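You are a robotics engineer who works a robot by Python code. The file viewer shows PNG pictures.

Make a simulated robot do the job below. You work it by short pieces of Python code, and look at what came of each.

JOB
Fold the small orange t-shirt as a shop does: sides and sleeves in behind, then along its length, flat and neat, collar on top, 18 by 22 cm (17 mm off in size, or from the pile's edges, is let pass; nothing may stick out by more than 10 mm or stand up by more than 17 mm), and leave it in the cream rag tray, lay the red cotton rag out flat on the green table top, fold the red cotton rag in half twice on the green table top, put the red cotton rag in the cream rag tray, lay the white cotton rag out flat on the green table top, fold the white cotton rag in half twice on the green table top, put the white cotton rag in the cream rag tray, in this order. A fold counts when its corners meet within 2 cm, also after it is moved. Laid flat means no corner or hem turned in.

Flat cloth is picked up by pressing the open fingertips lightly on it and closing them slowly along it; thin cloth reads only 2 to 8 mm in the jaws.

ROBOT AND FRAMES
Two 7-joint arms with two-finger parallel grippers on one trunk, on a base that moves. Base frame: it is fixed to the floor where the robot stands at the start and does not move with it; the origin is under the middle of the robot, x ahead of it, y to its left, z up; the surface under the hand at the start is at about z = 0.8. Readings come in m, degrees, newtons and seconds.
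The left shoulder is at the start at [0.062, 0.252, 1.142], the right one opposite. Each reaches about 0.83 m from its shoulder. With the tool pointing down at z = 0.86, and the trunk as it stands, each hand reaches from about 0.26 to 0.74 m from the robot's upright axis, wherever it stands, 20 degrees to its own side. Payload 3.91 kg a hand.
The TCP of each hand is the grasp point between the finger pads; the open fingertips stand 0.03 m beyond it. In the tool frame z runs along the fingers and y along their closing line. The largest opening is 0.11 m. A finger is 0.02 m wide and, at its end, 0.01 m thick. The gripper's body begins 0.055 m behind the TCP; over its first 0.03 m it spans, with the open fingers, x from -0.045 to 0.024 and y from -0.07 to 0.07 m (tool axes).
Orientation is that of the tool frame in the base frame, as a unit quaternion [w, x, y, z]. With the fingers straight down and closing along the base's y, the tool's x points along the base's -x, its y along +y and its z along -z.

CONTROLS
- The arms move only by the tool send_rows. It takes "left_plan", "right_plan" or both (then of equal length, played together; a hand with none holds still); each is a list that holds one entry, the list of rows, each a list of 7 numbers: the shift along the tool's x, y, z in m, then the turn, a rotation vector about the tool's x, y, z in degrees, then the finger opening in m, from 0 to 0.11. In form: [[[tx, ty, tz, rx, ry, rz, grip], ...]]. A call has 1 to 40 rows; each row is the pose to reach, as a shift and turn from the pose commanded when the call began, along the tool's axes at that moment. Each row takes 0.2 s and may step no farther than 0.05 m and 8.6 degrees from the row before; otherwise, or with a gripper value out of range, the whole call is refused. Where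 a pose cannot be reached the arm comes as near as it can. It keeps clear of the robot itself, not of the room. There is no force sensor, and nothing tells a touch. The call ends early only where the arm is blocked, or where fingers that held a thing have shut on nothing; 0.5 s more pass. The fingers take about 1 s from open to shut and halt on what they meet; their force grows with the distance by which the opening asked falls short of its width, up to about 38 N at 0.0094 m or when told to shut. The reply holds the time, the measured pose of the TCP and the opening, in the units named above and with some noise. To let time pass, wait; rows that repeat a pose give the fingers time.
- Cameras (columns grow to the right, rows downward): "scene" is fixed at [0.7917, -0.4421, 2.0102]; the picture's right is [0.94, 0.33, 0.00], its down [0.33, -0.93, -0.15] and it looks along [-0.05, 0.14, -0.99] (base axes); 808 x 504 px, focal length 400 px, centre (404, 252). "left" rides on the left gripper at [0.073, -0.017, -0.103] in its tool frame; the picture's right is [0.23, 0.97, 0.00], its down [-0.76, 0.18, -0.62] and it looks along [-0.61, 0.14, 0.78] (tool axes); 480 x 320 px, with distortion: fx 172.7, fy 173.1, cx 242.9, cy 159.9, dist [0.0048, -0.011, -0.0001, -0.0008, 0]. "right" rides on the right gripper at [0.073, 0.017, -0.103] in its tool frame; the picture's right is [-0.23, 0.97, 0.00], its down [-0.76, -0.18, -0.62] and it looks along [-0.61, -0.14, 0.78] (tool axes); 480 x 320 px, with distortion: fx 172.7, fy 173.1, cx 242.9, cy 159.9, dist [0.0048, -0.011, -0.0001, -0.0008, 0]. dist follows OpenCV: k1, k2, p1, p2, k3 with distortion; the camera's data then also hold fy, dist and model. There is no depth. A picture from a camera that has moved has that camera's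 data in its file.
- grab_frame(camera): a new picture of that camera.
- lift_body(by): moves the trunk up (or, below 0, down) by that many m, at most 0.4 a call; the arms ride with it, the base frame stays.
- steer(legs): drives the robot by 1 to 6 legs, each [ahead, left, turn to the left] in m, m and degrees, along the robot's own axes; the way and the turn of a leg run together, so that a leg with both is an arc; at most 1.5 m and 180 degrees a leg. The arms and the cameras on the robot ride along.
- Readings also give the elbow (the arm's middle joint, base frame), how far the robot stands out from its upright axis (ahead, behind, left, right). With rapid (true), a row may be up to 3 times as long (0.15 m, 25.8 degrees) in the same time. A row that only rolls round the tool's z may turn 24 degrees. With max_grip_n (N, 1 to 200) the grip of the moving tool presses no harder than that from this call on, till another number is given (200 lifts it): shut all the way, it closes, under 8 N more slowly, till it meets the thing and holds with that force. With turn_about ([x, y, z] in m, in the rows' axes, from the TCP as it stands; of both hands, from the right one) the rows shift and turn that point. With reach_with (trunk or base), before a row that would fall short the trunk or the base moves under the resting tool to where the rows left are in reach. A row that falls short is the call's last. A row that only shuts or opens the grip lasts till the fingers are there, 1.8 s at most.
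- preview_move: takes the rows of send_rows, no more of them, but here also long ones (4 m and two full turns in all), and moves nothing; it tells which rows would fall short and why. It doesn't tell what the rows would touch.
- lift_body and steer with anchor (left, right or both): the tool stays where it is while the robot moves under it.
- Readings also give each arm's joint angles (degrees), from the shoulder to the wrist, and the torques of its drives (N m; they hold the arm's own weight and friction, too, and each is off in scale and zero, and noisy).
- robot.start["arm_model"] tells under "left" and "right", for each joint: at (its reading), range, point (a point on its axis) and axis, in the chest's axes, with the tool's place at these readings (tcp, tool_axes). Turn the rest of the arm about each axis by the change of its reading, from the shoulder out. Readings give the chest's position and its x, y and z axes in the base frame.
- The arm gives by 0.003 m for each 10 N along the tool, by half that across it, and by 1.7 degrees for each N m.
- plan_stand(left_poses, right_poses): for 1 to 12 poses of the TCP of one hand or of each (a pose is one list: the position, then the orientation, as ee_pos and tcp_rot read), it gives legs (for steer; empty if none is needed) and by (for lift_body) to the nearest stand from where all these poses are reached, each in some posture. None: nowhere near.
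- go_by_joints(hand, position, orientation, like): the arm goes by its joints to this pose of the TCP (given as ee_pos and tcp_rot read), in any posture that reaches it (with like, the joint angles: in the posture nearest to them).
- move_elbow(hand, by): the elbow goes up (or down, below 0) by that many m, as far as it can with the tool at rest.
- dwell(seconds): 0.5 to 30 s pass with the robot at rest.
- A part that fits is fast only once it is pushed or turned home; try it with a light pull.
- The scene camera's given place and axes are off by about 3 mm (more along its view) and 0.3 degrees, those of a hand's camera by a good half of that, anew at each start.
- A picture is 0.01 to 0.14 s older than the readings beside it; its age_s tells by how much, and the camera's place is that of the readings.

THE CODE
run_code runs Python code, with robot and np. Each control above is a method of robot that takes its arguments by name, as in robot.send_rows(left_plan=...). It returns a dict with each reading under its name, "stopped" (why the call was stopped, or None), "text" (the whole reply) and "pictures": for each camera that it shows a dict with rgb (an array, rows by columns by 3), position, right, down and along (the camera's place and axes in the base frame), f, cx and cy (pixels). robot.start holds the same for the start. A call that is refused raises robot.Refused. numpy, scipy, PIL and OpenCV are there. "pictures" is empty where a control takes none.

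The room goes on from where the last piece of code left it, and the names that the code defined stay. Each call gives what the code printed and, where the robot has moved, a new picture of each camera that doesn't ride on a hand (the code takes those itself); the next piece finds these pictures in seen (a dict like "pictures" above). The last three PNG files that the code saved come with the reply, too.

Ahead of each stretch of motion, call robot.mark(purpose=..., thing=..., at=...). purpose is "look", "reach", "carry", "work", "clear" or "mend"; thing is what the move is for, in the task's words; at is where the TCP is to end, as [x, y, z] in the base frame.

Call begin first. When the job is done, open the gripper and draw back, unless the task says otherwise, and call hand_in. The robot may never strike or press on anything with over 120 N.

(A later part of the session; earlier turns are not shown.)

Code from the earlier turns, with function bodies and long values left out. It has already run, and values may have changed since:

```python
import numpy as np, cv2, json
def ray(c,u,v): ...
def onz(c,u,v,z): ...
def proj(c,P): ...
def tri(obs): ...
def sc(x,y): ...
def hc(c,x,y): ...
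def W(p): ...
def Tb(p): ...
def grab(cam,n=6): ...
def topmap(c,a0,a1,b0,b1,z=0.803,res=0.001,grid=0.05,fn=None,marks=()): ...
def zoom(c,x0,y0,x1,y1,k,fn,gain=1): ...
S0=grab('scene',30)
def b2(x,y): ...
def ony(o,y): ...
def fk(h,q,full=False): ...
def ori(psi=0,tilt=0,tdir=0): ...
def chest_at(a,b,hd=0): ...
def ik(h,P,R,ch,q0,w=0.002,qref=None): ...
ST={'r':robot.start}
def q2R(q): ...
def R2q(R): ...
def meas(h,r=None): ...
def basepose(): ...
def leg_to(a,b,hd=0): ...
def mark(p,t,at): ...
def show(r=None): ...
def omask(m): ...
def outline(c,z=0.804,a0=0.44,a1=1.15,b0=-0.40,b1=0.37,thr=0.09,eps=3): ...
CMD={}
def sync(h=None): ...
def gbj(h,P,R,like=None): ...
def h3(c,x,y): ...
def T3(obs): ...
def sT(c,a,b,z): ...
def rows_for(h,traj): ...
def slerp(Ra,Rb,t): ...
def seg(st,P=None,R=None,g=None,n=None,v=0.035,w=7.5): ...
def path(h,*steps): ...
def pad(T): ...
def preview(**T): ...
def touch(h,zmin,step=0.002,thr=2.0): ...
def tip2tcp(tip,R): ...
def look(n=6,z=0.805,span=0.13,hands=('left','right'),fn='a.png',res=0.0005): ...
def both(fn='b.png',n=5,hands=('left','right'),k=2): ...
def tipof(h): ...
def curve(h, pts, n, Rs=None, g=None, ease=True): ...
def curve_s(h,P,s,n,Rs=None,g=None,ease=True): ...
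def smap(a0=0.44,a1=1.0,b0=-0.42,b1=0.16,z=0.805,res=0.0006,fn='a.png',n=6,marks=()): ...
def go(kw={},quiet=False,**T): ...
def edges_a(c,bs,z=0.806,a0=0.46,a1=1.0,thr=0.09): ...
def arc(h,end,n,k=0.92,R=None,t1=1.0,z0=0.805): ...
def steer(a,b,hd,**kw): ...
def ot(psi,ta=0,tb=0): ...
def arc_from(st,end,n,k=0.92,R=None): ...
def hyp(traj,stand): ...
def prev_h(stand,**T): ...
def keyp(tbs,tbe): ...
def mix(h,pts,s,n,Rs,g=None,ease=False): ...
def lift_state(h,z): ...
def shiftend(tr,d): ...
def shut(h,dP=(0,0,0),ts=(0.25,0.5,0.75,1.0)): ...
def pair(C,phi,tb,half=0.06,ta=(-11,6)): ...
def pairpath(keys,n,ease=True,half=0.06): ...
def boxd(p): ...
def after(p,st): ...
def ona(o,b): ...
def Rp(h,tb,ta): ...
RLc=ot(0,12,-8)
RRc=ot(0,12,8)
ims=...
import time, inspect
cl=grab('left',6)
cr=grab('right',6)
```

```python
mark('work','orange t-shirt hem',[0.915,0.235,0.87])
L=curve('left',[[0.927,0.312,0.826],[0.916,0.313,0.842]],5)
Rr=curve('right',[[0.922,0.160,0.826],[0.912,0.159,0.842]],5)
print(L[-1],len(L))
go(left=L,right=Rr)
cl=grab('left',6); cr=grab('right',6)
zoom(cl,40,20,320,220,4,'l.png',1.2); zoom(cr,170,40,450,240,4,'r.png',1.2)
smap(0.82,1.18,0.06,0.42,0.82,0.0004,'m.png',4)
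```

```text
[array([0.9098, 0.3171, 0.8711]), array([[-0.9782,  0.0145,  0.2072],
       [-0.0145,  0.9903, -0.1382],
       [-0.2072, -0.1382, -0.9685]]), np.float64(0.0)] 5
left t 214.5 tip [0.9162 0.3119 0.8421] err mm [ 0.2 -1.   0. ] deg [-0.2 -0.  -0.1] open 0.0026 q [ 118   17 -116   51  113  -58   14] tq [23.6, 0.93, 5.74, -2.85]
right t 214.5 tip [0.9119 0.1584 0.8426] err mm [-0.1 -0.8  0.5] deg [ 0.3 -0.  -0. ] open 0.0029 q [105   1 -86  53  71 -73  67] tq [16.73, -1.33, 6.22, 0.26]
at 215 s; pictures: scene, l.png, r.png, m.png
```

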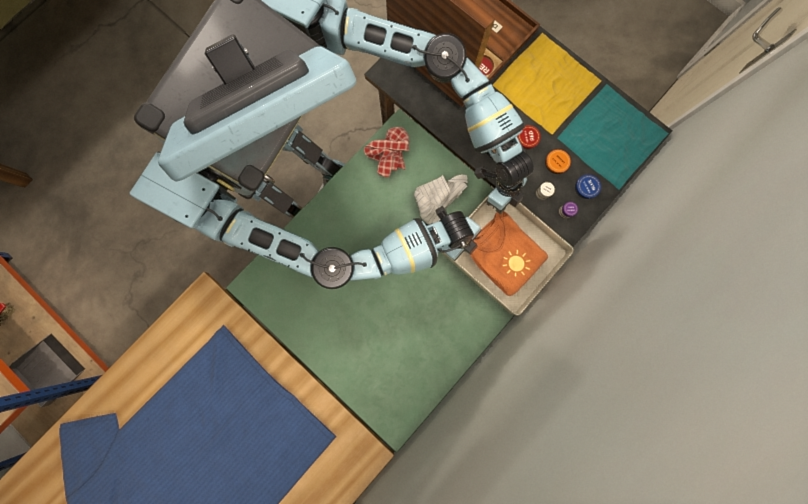

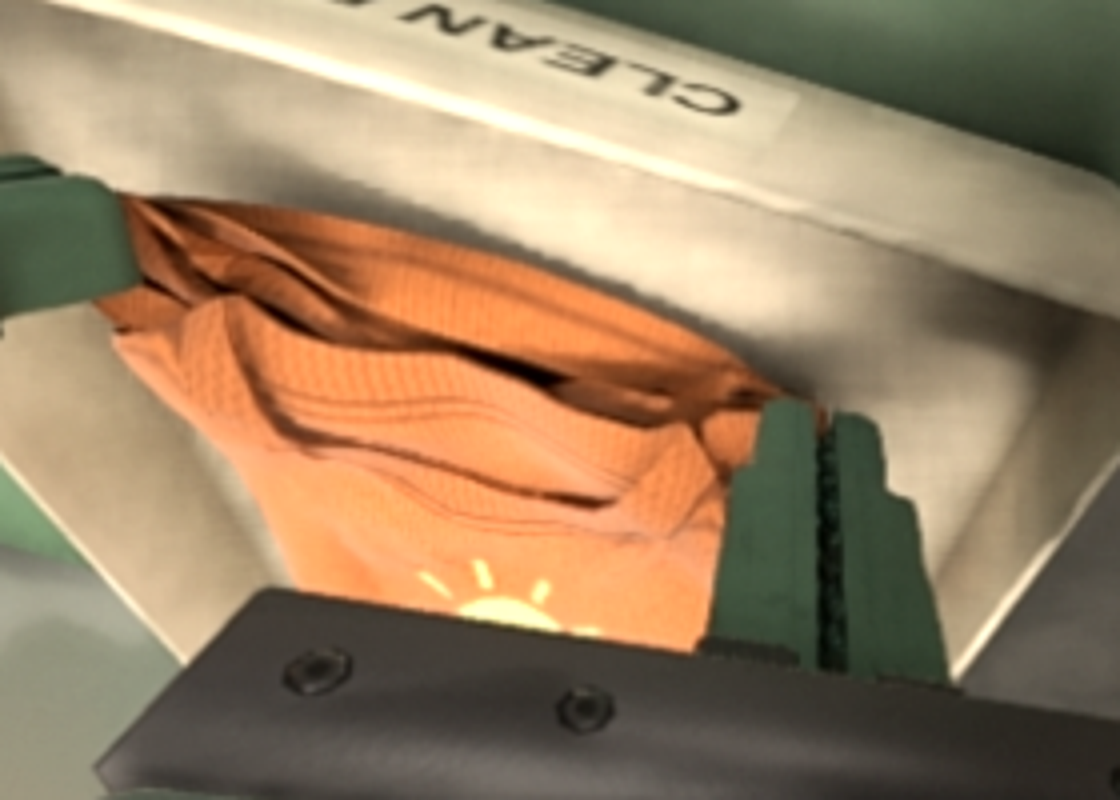

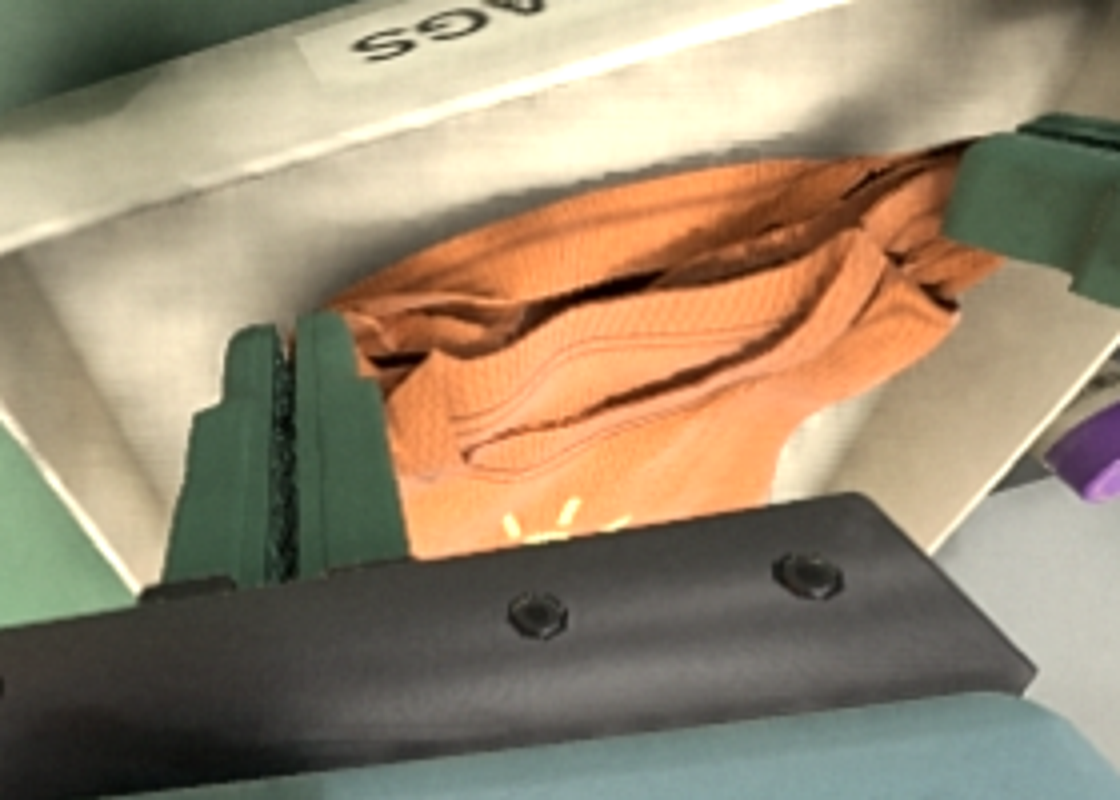

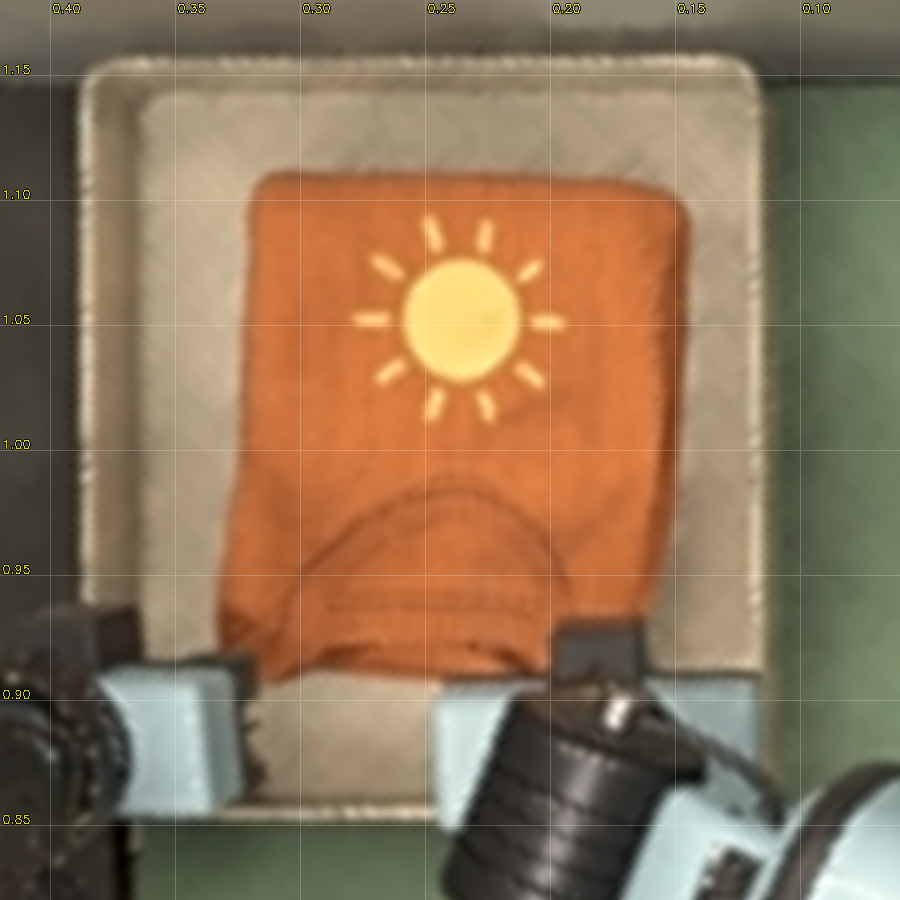

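```python
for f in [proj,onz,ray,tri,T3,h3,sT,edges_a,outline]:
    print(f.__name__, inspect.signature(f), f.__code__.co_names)
from PIL import Image, ImageDraw
import cv2
def orange(c):
    im=c['rgb'].astype(float); return (im[...,0]>1.35*im[...,2]+15)&(im[...,0]>1.28*im[...,1])
# hem edge in left cam: top-most orange pixel per column
ml=orange(cl); mr=orange(cr)
ptsL=[(x,np.argmax(ml[:,x])-0.5) for x in range(85,235,10)]
ptsR=[(x,np.argmax(mr[:,x])-0.5) for x in range(256,410,2)]
print(ptsL); print(ray(cl,*ptsL[0]) if True else 0)
```

```text
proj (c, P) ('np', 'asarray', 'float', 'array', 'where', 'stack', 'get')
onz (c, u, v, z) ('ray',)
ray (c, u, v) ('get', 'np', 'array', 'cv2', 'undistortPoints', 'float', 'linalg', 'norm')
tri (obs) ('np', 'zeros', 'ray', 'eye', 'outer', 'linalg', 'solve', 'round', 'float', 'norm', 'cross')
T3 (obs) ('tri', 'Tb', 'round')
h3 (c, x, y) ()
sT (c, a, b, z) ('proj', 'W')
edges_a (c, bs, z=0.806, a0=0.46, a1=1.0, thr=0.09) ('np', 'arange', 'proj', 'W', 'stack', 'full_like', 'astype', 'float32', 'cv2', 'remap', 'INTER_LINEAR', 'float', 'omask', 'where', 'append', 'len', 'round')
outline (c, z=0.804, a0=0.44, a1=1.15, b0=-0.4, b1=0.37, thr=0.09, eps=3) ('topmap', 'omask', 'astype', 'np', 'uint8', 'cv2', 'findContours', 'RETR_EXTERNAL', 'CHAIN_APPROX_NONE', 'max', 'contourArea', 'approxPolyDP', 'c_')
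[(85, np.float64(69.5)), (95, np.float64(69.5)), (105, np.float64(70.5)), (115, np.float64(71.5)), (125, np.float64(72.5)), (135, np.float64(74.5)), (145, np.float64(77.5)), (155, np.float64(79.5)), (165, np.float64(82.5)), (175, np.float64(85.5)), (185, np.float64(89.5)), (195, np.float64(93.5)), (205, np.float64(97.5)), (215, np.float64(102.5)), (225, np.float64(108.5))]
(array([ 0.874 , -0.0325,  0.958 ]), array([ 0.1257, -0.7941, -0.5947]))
at 215 s; pictures: none, as the robot has not moved
```

```python
def curve3(cA,pA,cB,pB):
    out=[]
    RB=[ray(cB,*p) for p in pB]
    for p in pA:
        o,d=ray(cA,*p); s=[]
        for o2,d2 in RB:
            n=np.cross(d,d2); s.append(np.dot(o2-o,n)/np.linalg.norm(n))
        s=np.array(s); idx=np.where(s[:-1]*s[1:]<0)[0]
        res=[]
        for i in idx:
            t=s[i]/(s[i]-s[i+1]); q=np.array(pB[i])*(1-t)+np.array(pB[i+1])*t
            res.append(Tb(tri([(cA,*p),(cB,*q)])[0]).round(3))
        out.append(res)
    return out
for p,r in zip(ptsL,curve3(cl,ptsL,cr,ptsR)): print(p[0],r)
for z in (0.81,0.82,0.83):
    print(z,[Tb(onz(cl,*p,z)).round(3)[:2].tolist() for p in ptsL[::2]])
    print(z,[Tb(onz(cr,*p,z)).round(3)[:2].tolist() for p in ptsR[::10]])
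```

```text
85 [array([0.868, 0.232, 0.887])]
95 [array([0.87 , 0.231, 0.881])]
105 [array([0.91 , 0.178, 0.822]), array([0.873, 0.232, 0.876])]
115 [array([0.908, 0.187, 0.821]), array([0.876, 0.231, 0.869])]
125 [array([0.907, 0.196, 0.821]), array([0.906, 0.198, 0.822]), array([0.904, 0.2  , 0.824]), array([0.881, 0.229, 0.859])]
135 [array([0.903, 0.209, 0.824]), array([0.903, 0.209, 0.825]), array([0.901, 0.211, 0.828]), array([0.899, 0.213, 0.83 ]), array([0.899, 0.214, 0.831]), array([0.888, 0.227, 0.848]), array([0.888, 0.227, 0.848]), array([0.887, 0.228, 0.849]), array([0.886, 0.229, 0.85 ]), array([0.886, 0.23 , 0.851])]
145 [array([0.908, 0.212, 0.816]), array([0.908, 0.212, 0.817]), array([0.906, 0.215, 0.82 ]), array([0.904, 0.216, 0.823]), array([0.903, 0.217, 0.824]), array([0.893, 0.229, 0.84 ]), array([0.893, 0.229, 0.84 ]), array([0.892, 0.23 , 0.842]), array([0.891, 0.231, 0.843]), array([0.891, 0.232, 0.844]), array([0.89 , 0.233, 0.846]), array([0.889, 0.233, 0.846])]
155 [array([0.9  , 0.229, 0.827]), array([0.9  , 0.229, 0.828])]
165 []
175 []
185 [array([0.927, 0.237, 0.787]), array([0.926, 0.237, 0.789]), array([0.924, 0.239, 0.793]), array([0.921, 0.241, 0.797]), array([0.92 , 0.242, 0.798]), array([0.916, 0.244, 0.805]), array([0.914, 0.246, 0.808]), array([0.914, 0.246, 0.808])]
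195 [array([0.958, 0.231, 0.742]), array([0.956, 0.232, 0.745]), array([0.952, 0.234, 0.752]), array([0.948, 0.237, 0.758]), array([0.947, 0.238, 0.76 ]), array([0.913, 0.257, 0.812])]
205 [array([0.99 , 0.231, 0.696]), array([0.986, 0.233, 0.703]), array([0.982, 0.235, 0.709]), array([0.916, 0.266, 0.809])]
215 [array([1.044, 0.231, 0.622]), array([0.915, 0.278, 0.812])]
225 [array([1.167, 0.228, 0.459]), array([0.916, 0.289, 0.816])]
0.81 [[0.923, 0.143], [0.918, 0.166], [0.914, 0.188], [0.913, 0.207], [0.912, 0.227], [0.913, 0.247], [0.915, 0.267], [0.92, 0.288]]
0.81 [[0.92, 0.177], [0.914, 0.198], [0.913, 0.219], [0.912, 0.239], [0.914, 0.259], [0.917, 0.28], [0.923, 0.302], [0.929, 0.326]]
0.82 [[0.916, 0.155], [0.911, 0.176], [0.907, 0.196], [0.906, 0.215], [0.905, 0.233], [0.906, 0.251], [0.908, 0.27], [0.913, 0.289]]
0.82 [[0.912, 0.176], [0.907, 0.196], [0.906, 0.215], [0.905, 0.233], [0.907, 0.252], [0.91, 0.272], [0.915, 0.293], [0.921, 0.314]]
0.83 [[0.909, 0.166], [0.904, 0.186], [0.9, 0.204], [0.9, 0.222], [0.899, 0.239], [0.9, 0.256], [0.902, 0.273], [0.906, 0.291]]
0.83 [[0.905, 0.174], [0.9, 0.193], [0.9, 0.21], [0.899, 0.228], [0.9, 0.245], [0.903, 0.263], [0.908, 0.283], [0.913, 0.303]]
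at 215 s; pictures: none, as the robot has not moved
```

```python
topmap(S0,0.44,1.15,-0.42,0.37,0.804,0.0008,0.05,'a.png')
print(outline(S0))
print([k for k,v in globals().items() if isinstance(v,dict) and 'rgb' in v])
```

```text
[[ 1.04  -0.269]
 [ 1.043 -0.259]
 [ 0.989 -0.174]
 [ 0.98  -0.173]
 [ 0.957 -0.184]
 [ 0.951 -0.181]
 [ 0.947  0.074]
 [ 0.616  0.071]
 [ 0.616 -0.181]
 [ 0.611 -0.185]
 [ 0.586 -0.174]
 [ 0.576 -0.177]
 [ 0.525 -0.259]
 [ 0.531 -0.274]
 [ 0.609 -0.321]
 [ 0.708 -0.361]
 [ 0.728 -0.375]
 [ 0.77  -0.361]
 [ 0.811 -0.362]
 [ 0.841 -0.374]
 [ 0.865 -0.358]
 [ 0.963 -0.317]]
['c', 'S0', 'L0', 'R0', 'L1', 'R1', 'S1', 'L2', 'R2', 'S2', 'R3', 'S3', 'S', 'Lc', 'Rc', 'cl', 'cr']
at 215 s; pictures: a.png
```

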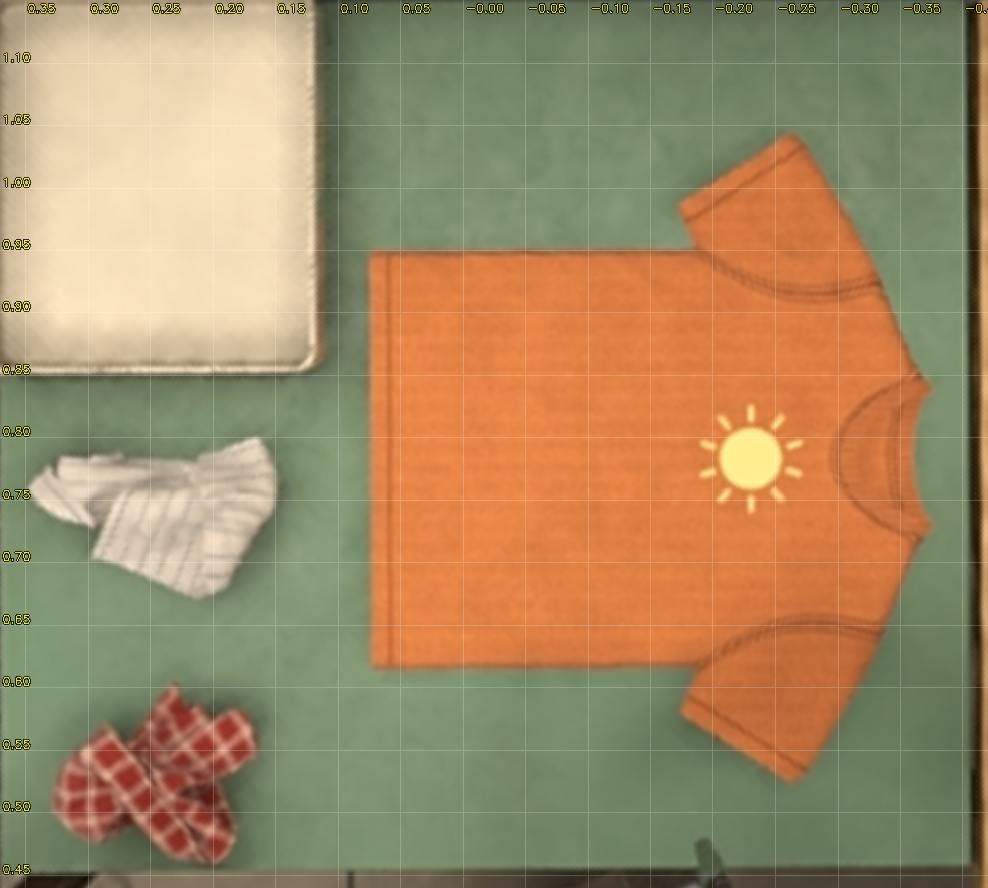

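```python
cl=grab('left',12); cr=grab('right',12)
a=topmap(cl,0.87,1.0,0.13,0.34,0.818,0.0002,0.01,'l.png')
a=topmap(cr,0.87,1.0,0.13,0.34,0.818,0.0002,0.01,'r.png')
print(Tb(cl['position']),Tb(cr['position']))
```

```text
[0.8166 0.3131 0.9581] [0.8142 0.1572 0.9582]
at 215 s; pictures: l.png, r.png
```

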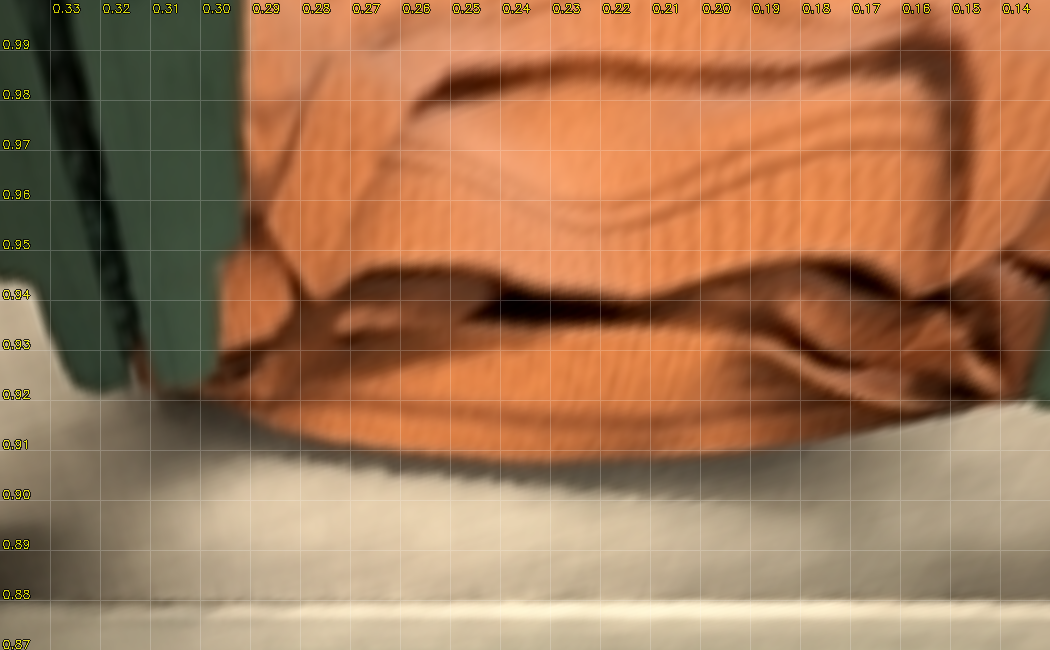

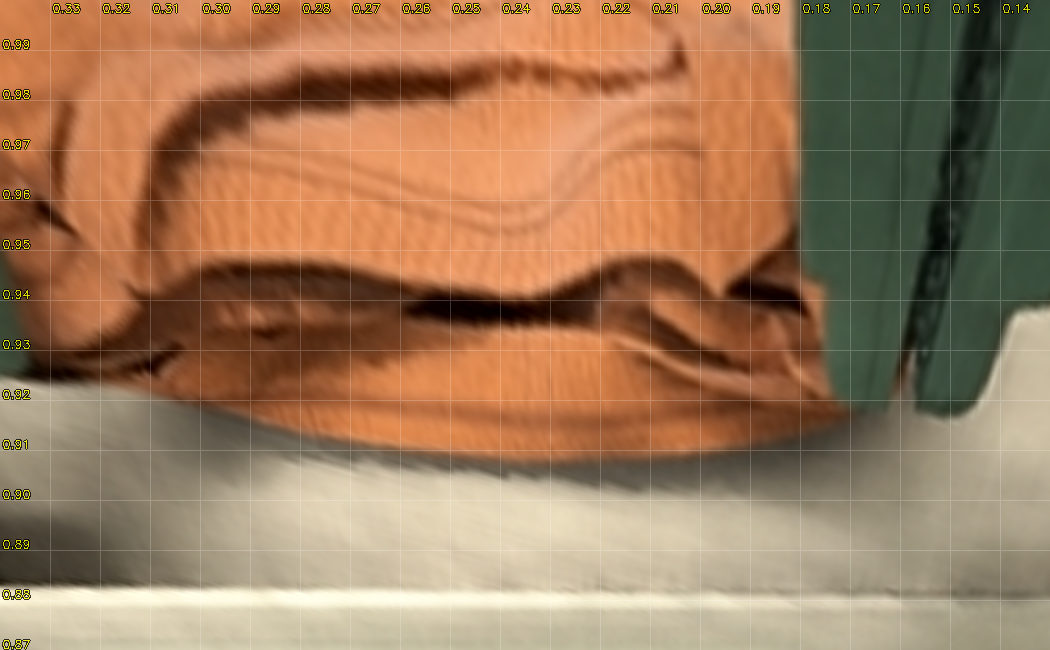

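```python
import os,glob
print(sorted([(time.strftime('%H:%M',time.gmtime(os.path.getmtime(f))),f) for f in glob.glob('*.png')]))
pics={}
for k,v in list(globals().items()):
    if isinstance(v,dict) and 'rgb' in v: pics[k]=v
    elif isinstance(v,dict):
        for k2,v2 in v.items():
            if isinstance(v2,dict) and 'rgb' in v2: pics[f'{k}.{k2}']=v2
    elif isinstance(v,(list,tuple)):
        for i,v2 in enumerate(v):
            if isinstance(v2,dict) and 'rgb' in v2: pics[f'{k}[{i}]']=v2
print(list(pics))
ims=[]
for k,v in pics.items():
    im=cv2.resize(np.clip(v['rgb'],0,255).astype(np.uint8),(320,210)); cv2.putText(im,k,(3,15),0,0.5,(255,255,0),1); ims.append(im)
while len(ims)%5: ims.append(np.zeros_like(ims[0]))
Image.fromarray(np.vstack([np.hstack(ims[i:i+5]) for i in range(0,len(ims),5)])).save('a.png')
```

```text
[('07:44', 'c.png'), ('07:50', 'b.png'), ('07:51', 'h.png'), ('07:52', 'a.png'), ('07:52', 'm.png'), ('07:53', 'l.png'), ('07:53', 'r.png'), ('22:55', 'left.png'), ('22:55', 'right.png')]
Traceback (most recent call last):
  File "code83", line 7, in <module>
    for k2,v2 in v.items():
                 ~~~~~~~^^
RuntimeError: dictionary changed size during iteration
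at 215 s; pictures: none, as the robot has not moved
```

```python
def allpics():
    P={}
    for k,v in list(globals().items()):
        if k in('pics',): continue
        if isinstance(v,dict) and 'rgb' in v: P[k]=v
        elif isinstance(v,dict):
            for k2,v2 in list(v.items()):
                if isinstance(v2,dict) and 'rgb' in v2: P[f'{k}.{k2}']=v2
        elif isinstance(v,(list,tuple)):
            for i,v2 in enumerate(v):
                if isinstance(v2,dict) and 'rgb' in v2: P[f'{k}[{i}]']=v2
    return P
pics=allpics()
print(list(pics))
ims=[]
for k,v in pics.items():
    im=cv2.resize(np.clip(v['rgb'],0,255).astype(np.uint8),(320,210)); cv2.putText(im,k,(3,15),0,0.5,(255,255,0),1); ims.append(im)
while len(ims)%5: ims.append(np.zeros_like(ims[0]))
Image.fromarray(np.vstack([np.hstack(ims[i:i+5]) for i in range(0,len(ims),5)])).save('a.png')
```

```text
['seen.scene', 'v.seen.scene', 'v.c', 'v.S0', 'v.L0', 'v.R0', 'v.L1', 'v.R1', 'v.S1', 'v.L2', 'v.R2', 'v.S2', 'v.R3', 'v.S3', 'v.cs.left', 'v.cs.right', 'v.S', 'v.CW1.left', 'v.CW1.right', 'v.Lc', 'v.Rc', 'v.cl', 'v.cr', 'v.pics.seen.scene', 'c', 'S0', 'L0', 'R0', 'L1', 'R1', 'S1', 'L2', 'R2', 'S2', 'R3', 'S3', 'cs.left', 'cs.right', 'S', 'CW1.left', 'CW1.right', 'Lc', 'Rc', 'cl', 'cr', 'v2']
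at 215 s; pictures: none, as the robot has not moved
```

View a.png

```text
The path a.png is not an absolute path, it should start with `/`. Maybe you meant /a.png?
```

```python
ks=['c','cs.left','cs.right','S','CW1.left','CW1.right','Lc','Rc','S3']
ims=[]
for k in ks:
    im=cv2.resize(np.clip(pics[k]['rgb'],0,255).astype(np.uint8),(480,320)); cv2.putText(im,k,(3,15),0,0.5,(255,255,0),1); ims.append(im)
Image.fromarray(np.vstack([np.hstack(ims[i:i+3]) for i in range(0,9,3)])).save('d.png')
print(os.getcwd())
```

```text
/workdir/runs/start0
at 215 s; pictures: d.png
```

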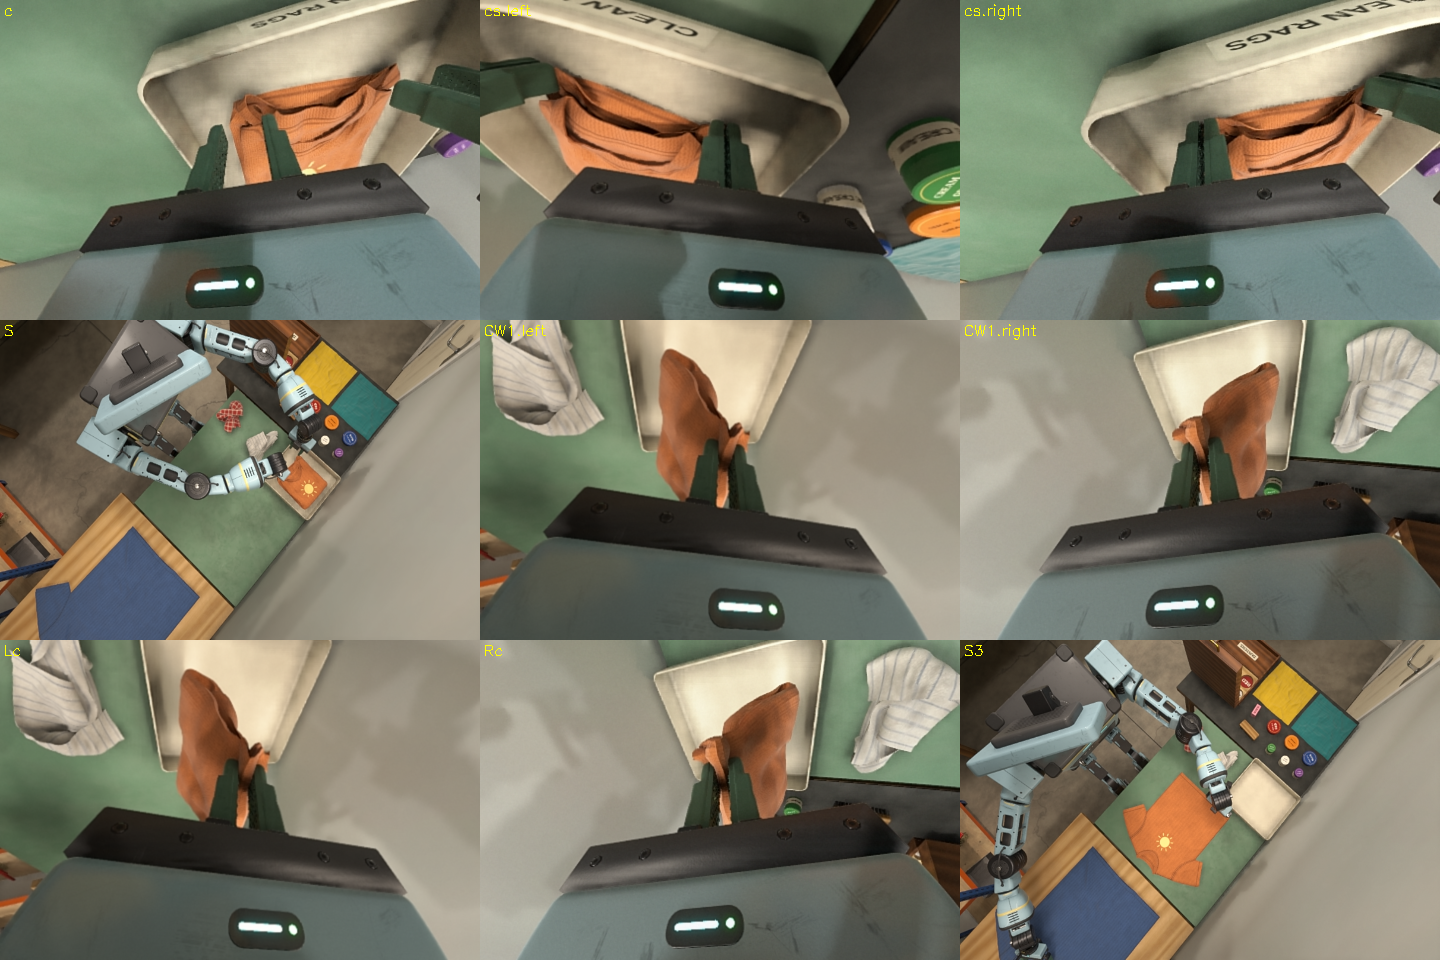

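```python
zoom(pics['c'],215,50,415,180,6,'d.png',1.25)
zoom(pics['CW1.left'],140,10,300,200,5,'e.png',1.4)
```

```text
at 215 s; pictures: d.png, e.png
```

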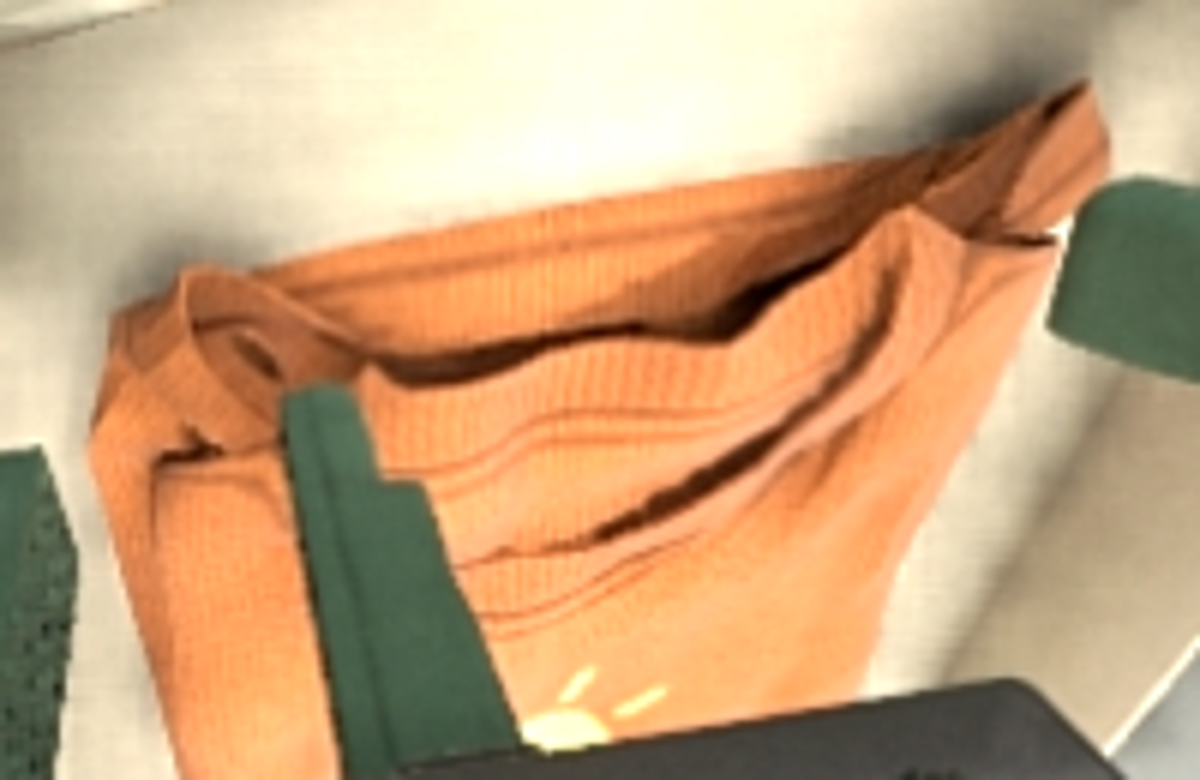

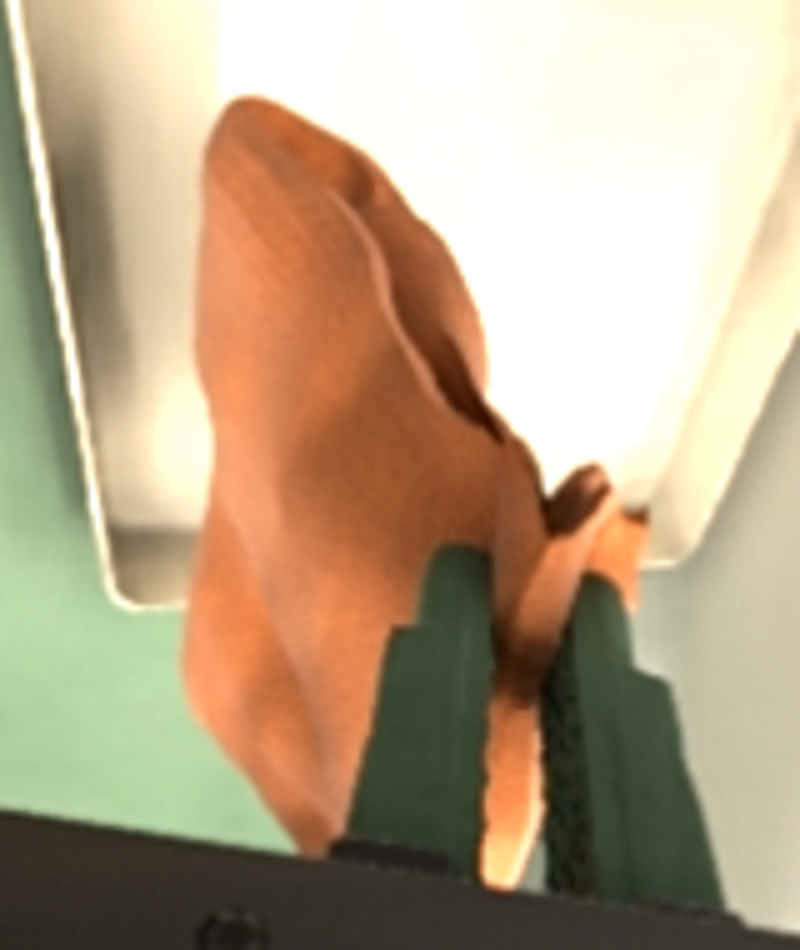

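```python
show()
r=ST['r']; print([k for k in r.keys()])
q0=np.array(r['left']['joint_angles']) if 'left' in r and isinstance(r['left'],dict) and 'joint_angles' in r['left'] else None
print(r['text'][:1500])
```

```text
t 214.5 stopped None base [ 0.282 -0.011 14.1  ] chest [0.324 0.001 1.155]
  left [0.91   0.3162 0.8711] z [ 0.21 -0.14 -0.97] x [-0.98 -0.01 -0.21] open 0.0026 q [117.7, 17.4, -116.2, 51.0, 113.4, -57.7, 14.1] elb [0.58 0.4  1.14]
  right [0.9057 0.1541 0.8716] z [ 0.21  0.14 -0.97] x [-0.98  0.02 -0.21] open 0.0029 q [104.6, 1.4, -86.4, 53.3, 71.2, -73.4, 67.2] elb [ 0.71 -0.14  1.08]
['stopped', 'text', 'time', 'left_ee_pos', 'left_tcp_rot', 'left_opening', 'left_joint angles', 'left_joint torques', 'left_elbow', 'right_ee_pos', 'right_tcp_rot', 'right_opening', 'right_joint angles', 'right_joint torques', 'right_elbow', "left joints allow a turn about the tool's z of", "right joints allow a turn about the tool's z of", 'trunk travel left (down, up)', 'robot x, y, heading', 'stands out', 'chest position', 'chest axes', 'pictures']
time: 214.5
left_ee_pos: [0.9611, -0.0662, 0.8711]
left_tcp_rot: [0.088, 0.199, 0.972, -0.091]
left_opening: 0.0026
left_joint angles: [117.7, 17.4, -116.2, 51.0, 113.4, -57.7, 14.1]
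left_joint torques: [23.6, 0.93, 5.74, -2.85, 0.06, 0.13, -0.14]
left_elbow: [0.69, 0.1401, 1.143]
right_ee_pos: [0.8935, -0.2136, 0.8716]
right_tcp_rot: [0.117, 0.199, 0.972, 0.05]
right_opening: 0.0029
right_joint angles: [104.6, 1.4, -86.4, 53.3, 71.2, -73.4, 67.2]
right_joint torques: [16.73, -1.33, 6.22, 0.26, -0.04, 0.14, -0.16]
right_elbow: [0.6022, -0.4091, 1.083]
left joints allow a turn about the tool's z of: [180.0, -170.0]
right joints allow a turn about the tool's z of: [110.0, -240.0]
trunk travel left (down, up): [-0.409, 0.105]
robot x, y, heading: [0.2552, -0.1207, -9.0]
stands out: [0.72, 0.29, 0.4, 0.31]
chest position: [0.2982, -0.1261, 1.1548]
chest axes: [[0.8877, -0.1459, -0.4368], [0.1622, 0.9868, 0.0001], [0.431, -0.0709, 0.8996]]
at 215 s; pictures: none, as the robot has not moved
```

```python
mark('work','orange t-shirt hem',[0.915,0.235,0.905])
L=curve('left',[[0.917,0.317,0.860],[0.921,0.319,0.878]],5)
Rr=curve('right',[[0.914,0.155,0.860],[0.919,0.152,0.878]],5)
go(left=L,right=Rr); show()
cl=grab('left',6); cr=grab('right',6)
zoom(cl,40,20,320,220,4,'l.png',1.2); zoom(cr,170,40,450,240,4,'r.png',1.2)
smap(0.82,1.18,0.06,0.42,0.82,0.0004,'m.png',4)
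```

```text
left t 215.9 tip [0.9206 0.318  0.878 ] err mm [-0.4 -0.9 -0.1] deg [-0.2 -0.  -0.2] open 0.0026 q [ 120   18 -114   50  114  -62   13] tq [23.4, 0.47, 5.65, -2.47]
right t 215.9 tip [0.9188 0.1522 0.8785] err mm [-0.1 -0.   0.4] deg [0.4 0.1 0. ] open 0.0029 q [107   3 -84  54  72 -77  66] tq [17.17, -1.22, 6.44, 0.23]
t 215.9 stopped None base [ 0.282 -0.011 14.1  ] chest [0.324 0.001 1.155]
  left [0.9144 0.3223 0.907 ] z [ 0.21 -0.14 -0.97] x [-0.98 -0.01 -0.21] open 0.0026 q [120.3, 18.0, -114.2, 50.5, 113.6, -61.7, 13.4] elb [0.58 0.4  1.16]
  right [0.9127 0.1478 0.9075] z [ 0.21  0.15 -0.97] x [-0.98  0.02 -0.21] open 0.0029 q [107.4, 2.6, -84.2, 54.5, 72.4, -76.8, 66.2] elb [ 0.72 -0.15  1.1 ]
at 217 s; pictures: scene, l.png, r.png, m.png
```

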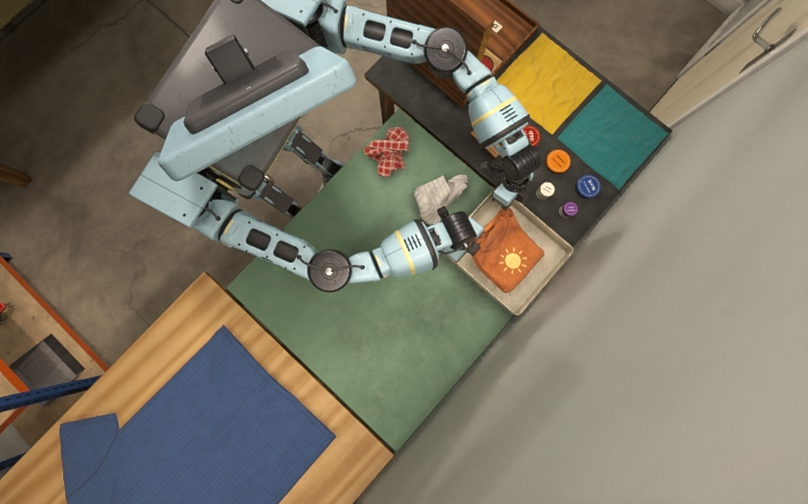

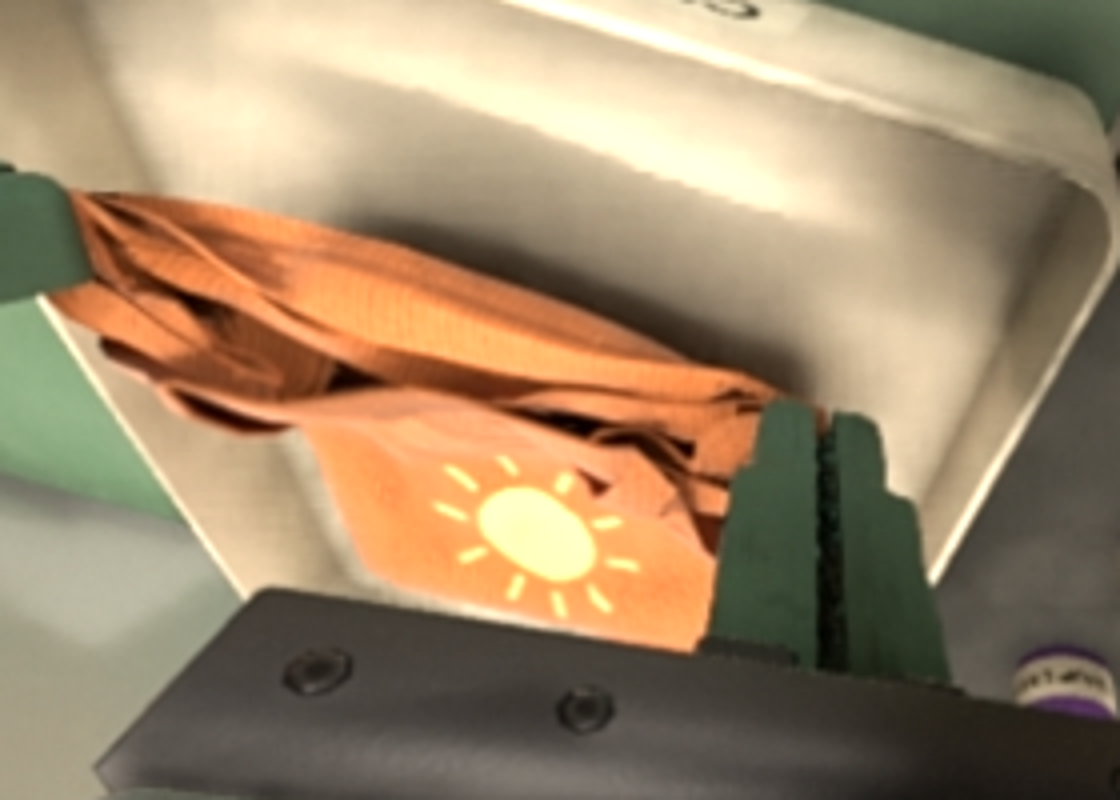

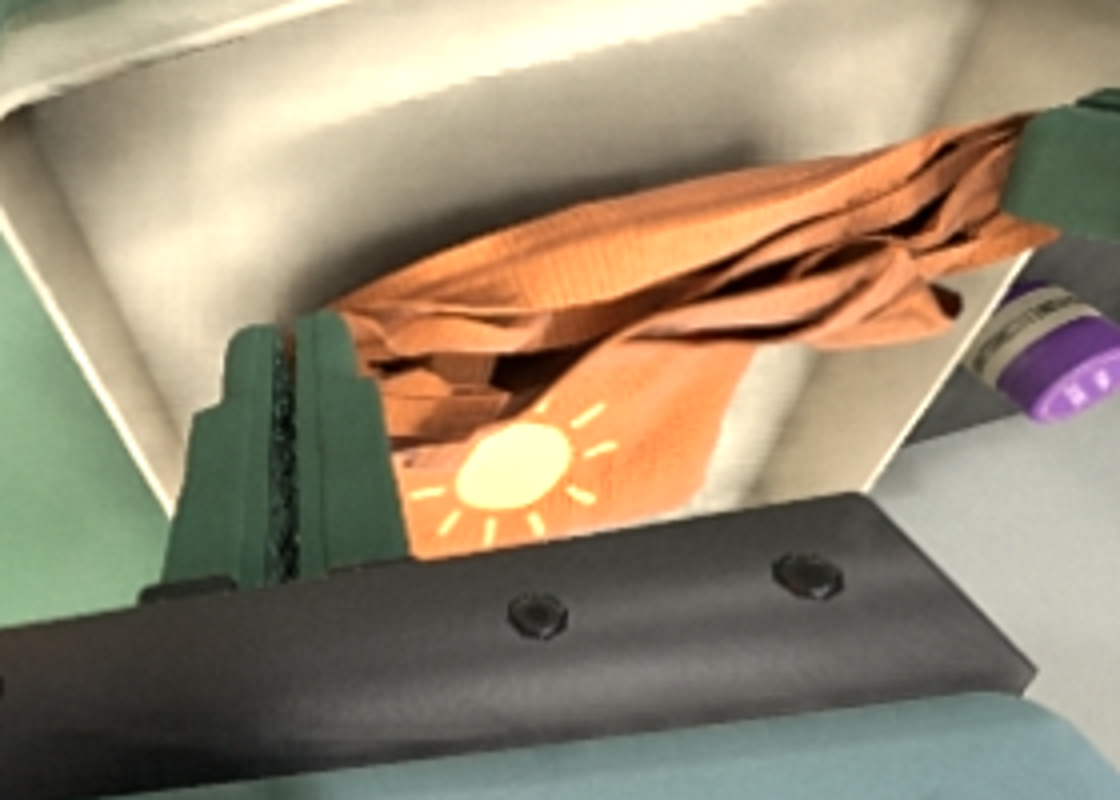

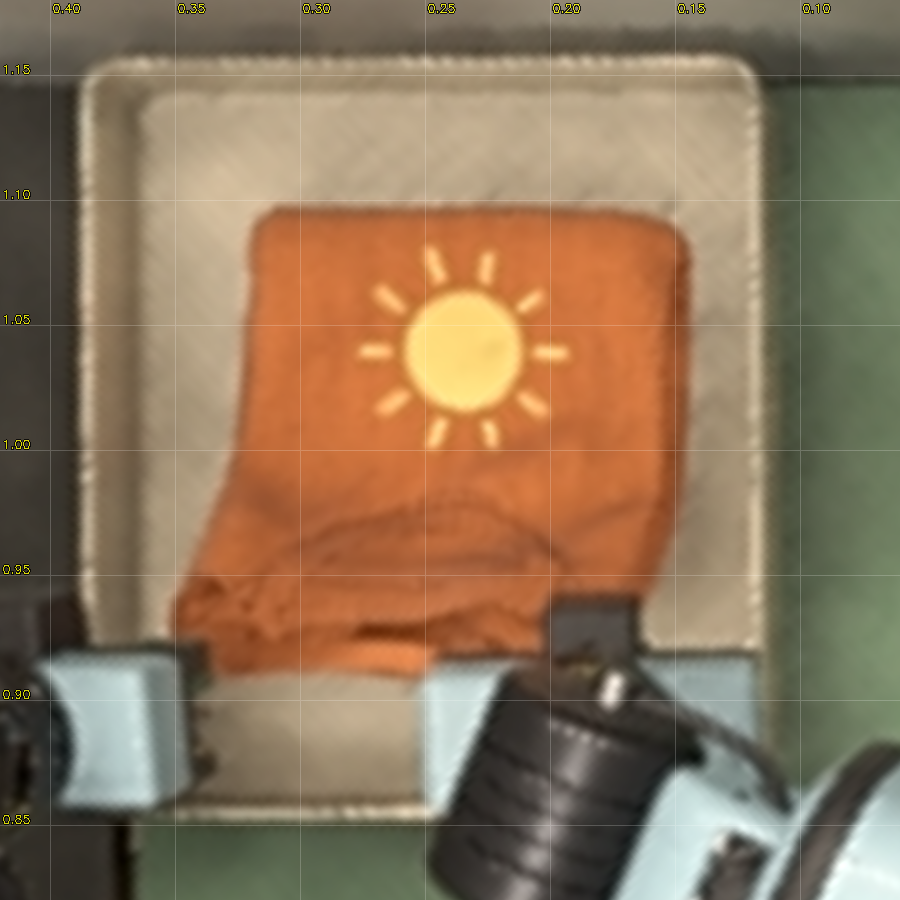

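```python
cl=grab('left',12); cr=grab('right',12)
topmap(cl,0.89,0.98,0.13,0.34,0.865,0.00018,0.01,'l.png')
topmap(cr,0.89,0.98,0.13,0.34,0.865,0.00018,0.01,'r.png')
smap(0.88,0.99,0.14,0.36,0.865,0.00018,'m.png',16)
print(Tb(cl['position']),Tb(cr['position']))
```

```text
[0.8212 0.319  0.9938] [0.8209 0.1512 0.9941]
at 217 s; pictures: l.png, r.png, m.png
```

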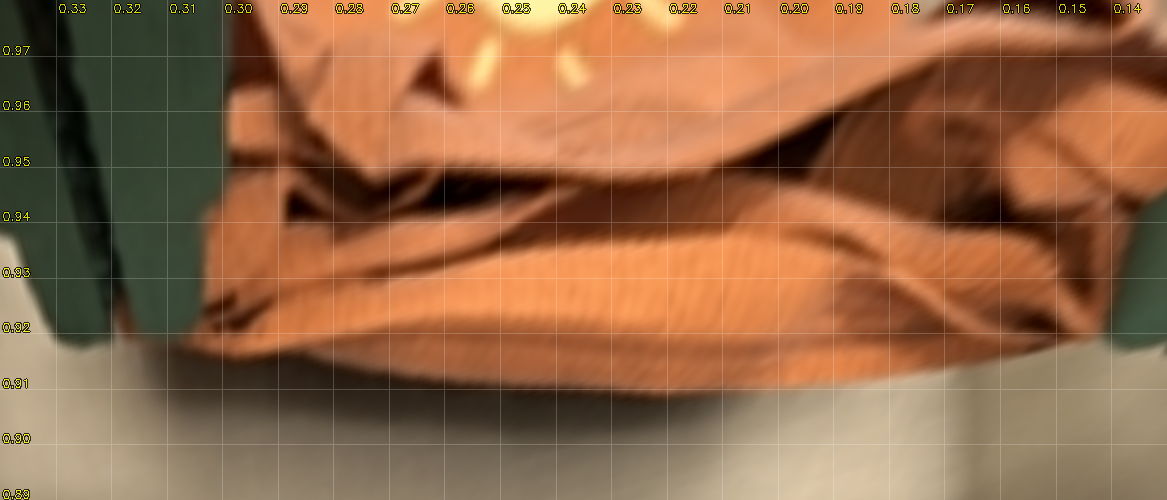

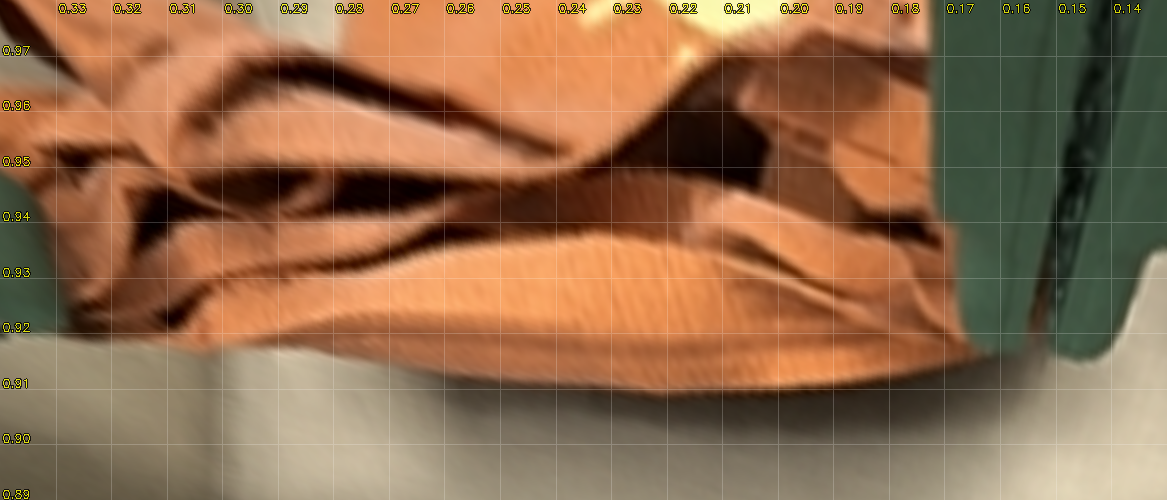

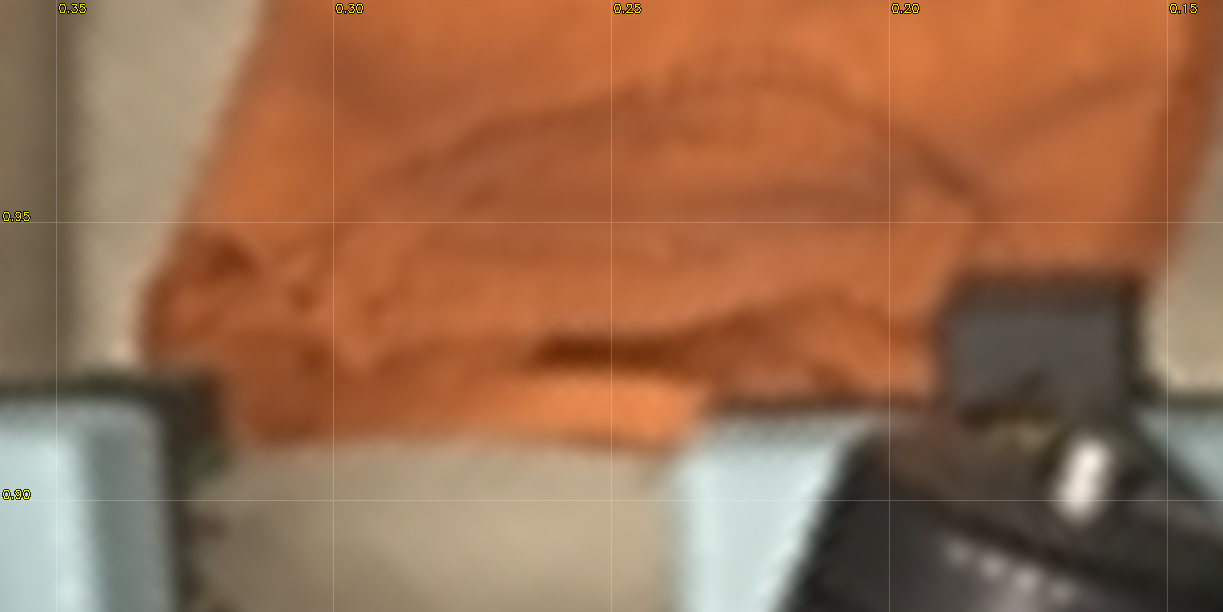

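```python
mark('work','orange t-shirt hem',[0.895,0.235,0.868])
L=curve('left',[[0.908,0.321,0.861],[0.899,0.322,0.840]],6)
Rr=curve('right',[[0.906,0.150,0.861],[0.897,0.149,0.840]],6)
go(left=L,right=Rr); show()
cl=grab('left',10); cr=grab('right',10)
zoom(cl,40,20,320,220,4,'l.png',1.2); zoom(cr,170,40,450,240,4,'r.png',1.2)
smap(0.82,1.18,0.06,0.42,0.82,0.0004,'m.png',6)
```

```text
left t 218.3 tip [0.8985 0.322  0.8402] err mm [-0.5  0.1  0.1] deg [-0.2 -0.  -0.1] open 0.0026 q [ 119   22 -117   58  112  -56   17] tq [23.46, 0.78, 6.23, -2.06]
right t 218.3 tip [0.8966 0.1486 0.8404] err mm [-0.3 -0.5  0.3] deg [ 0.3  0.1 -0. ] open 0.0029 q [104   5 -87  61  70 -74  72] tq [16.75, -1.72, 6.56, 0.26]
t 218.3 stopped None base [ 0.282 -0.011 14.1  ] chest [0.324 0.001 1.156]
  left [0.8923 0.3262 0.8692] z [ 0.21 -0.14 -0.97] x [-0.98 -0.01 -0.21] open 0.0026 q [119.1, 21.6, -117.3, 58.2, 111.8, -55.8, 16.8] elb [0.57 0.42 1.15]
  right [0.8905 0.1443 0.8694] z [ 0.21  0.14 -0.97] x [-0.98  0.02 -0.21] open 0.0029 q [104.2, 4.9, -87.2, 61.0, 70.3, -74.1, 71.5] elb [ 0.72 -0.16  1.08]
at 219 s; pictures: scene, l.png, r.png, m.png
```

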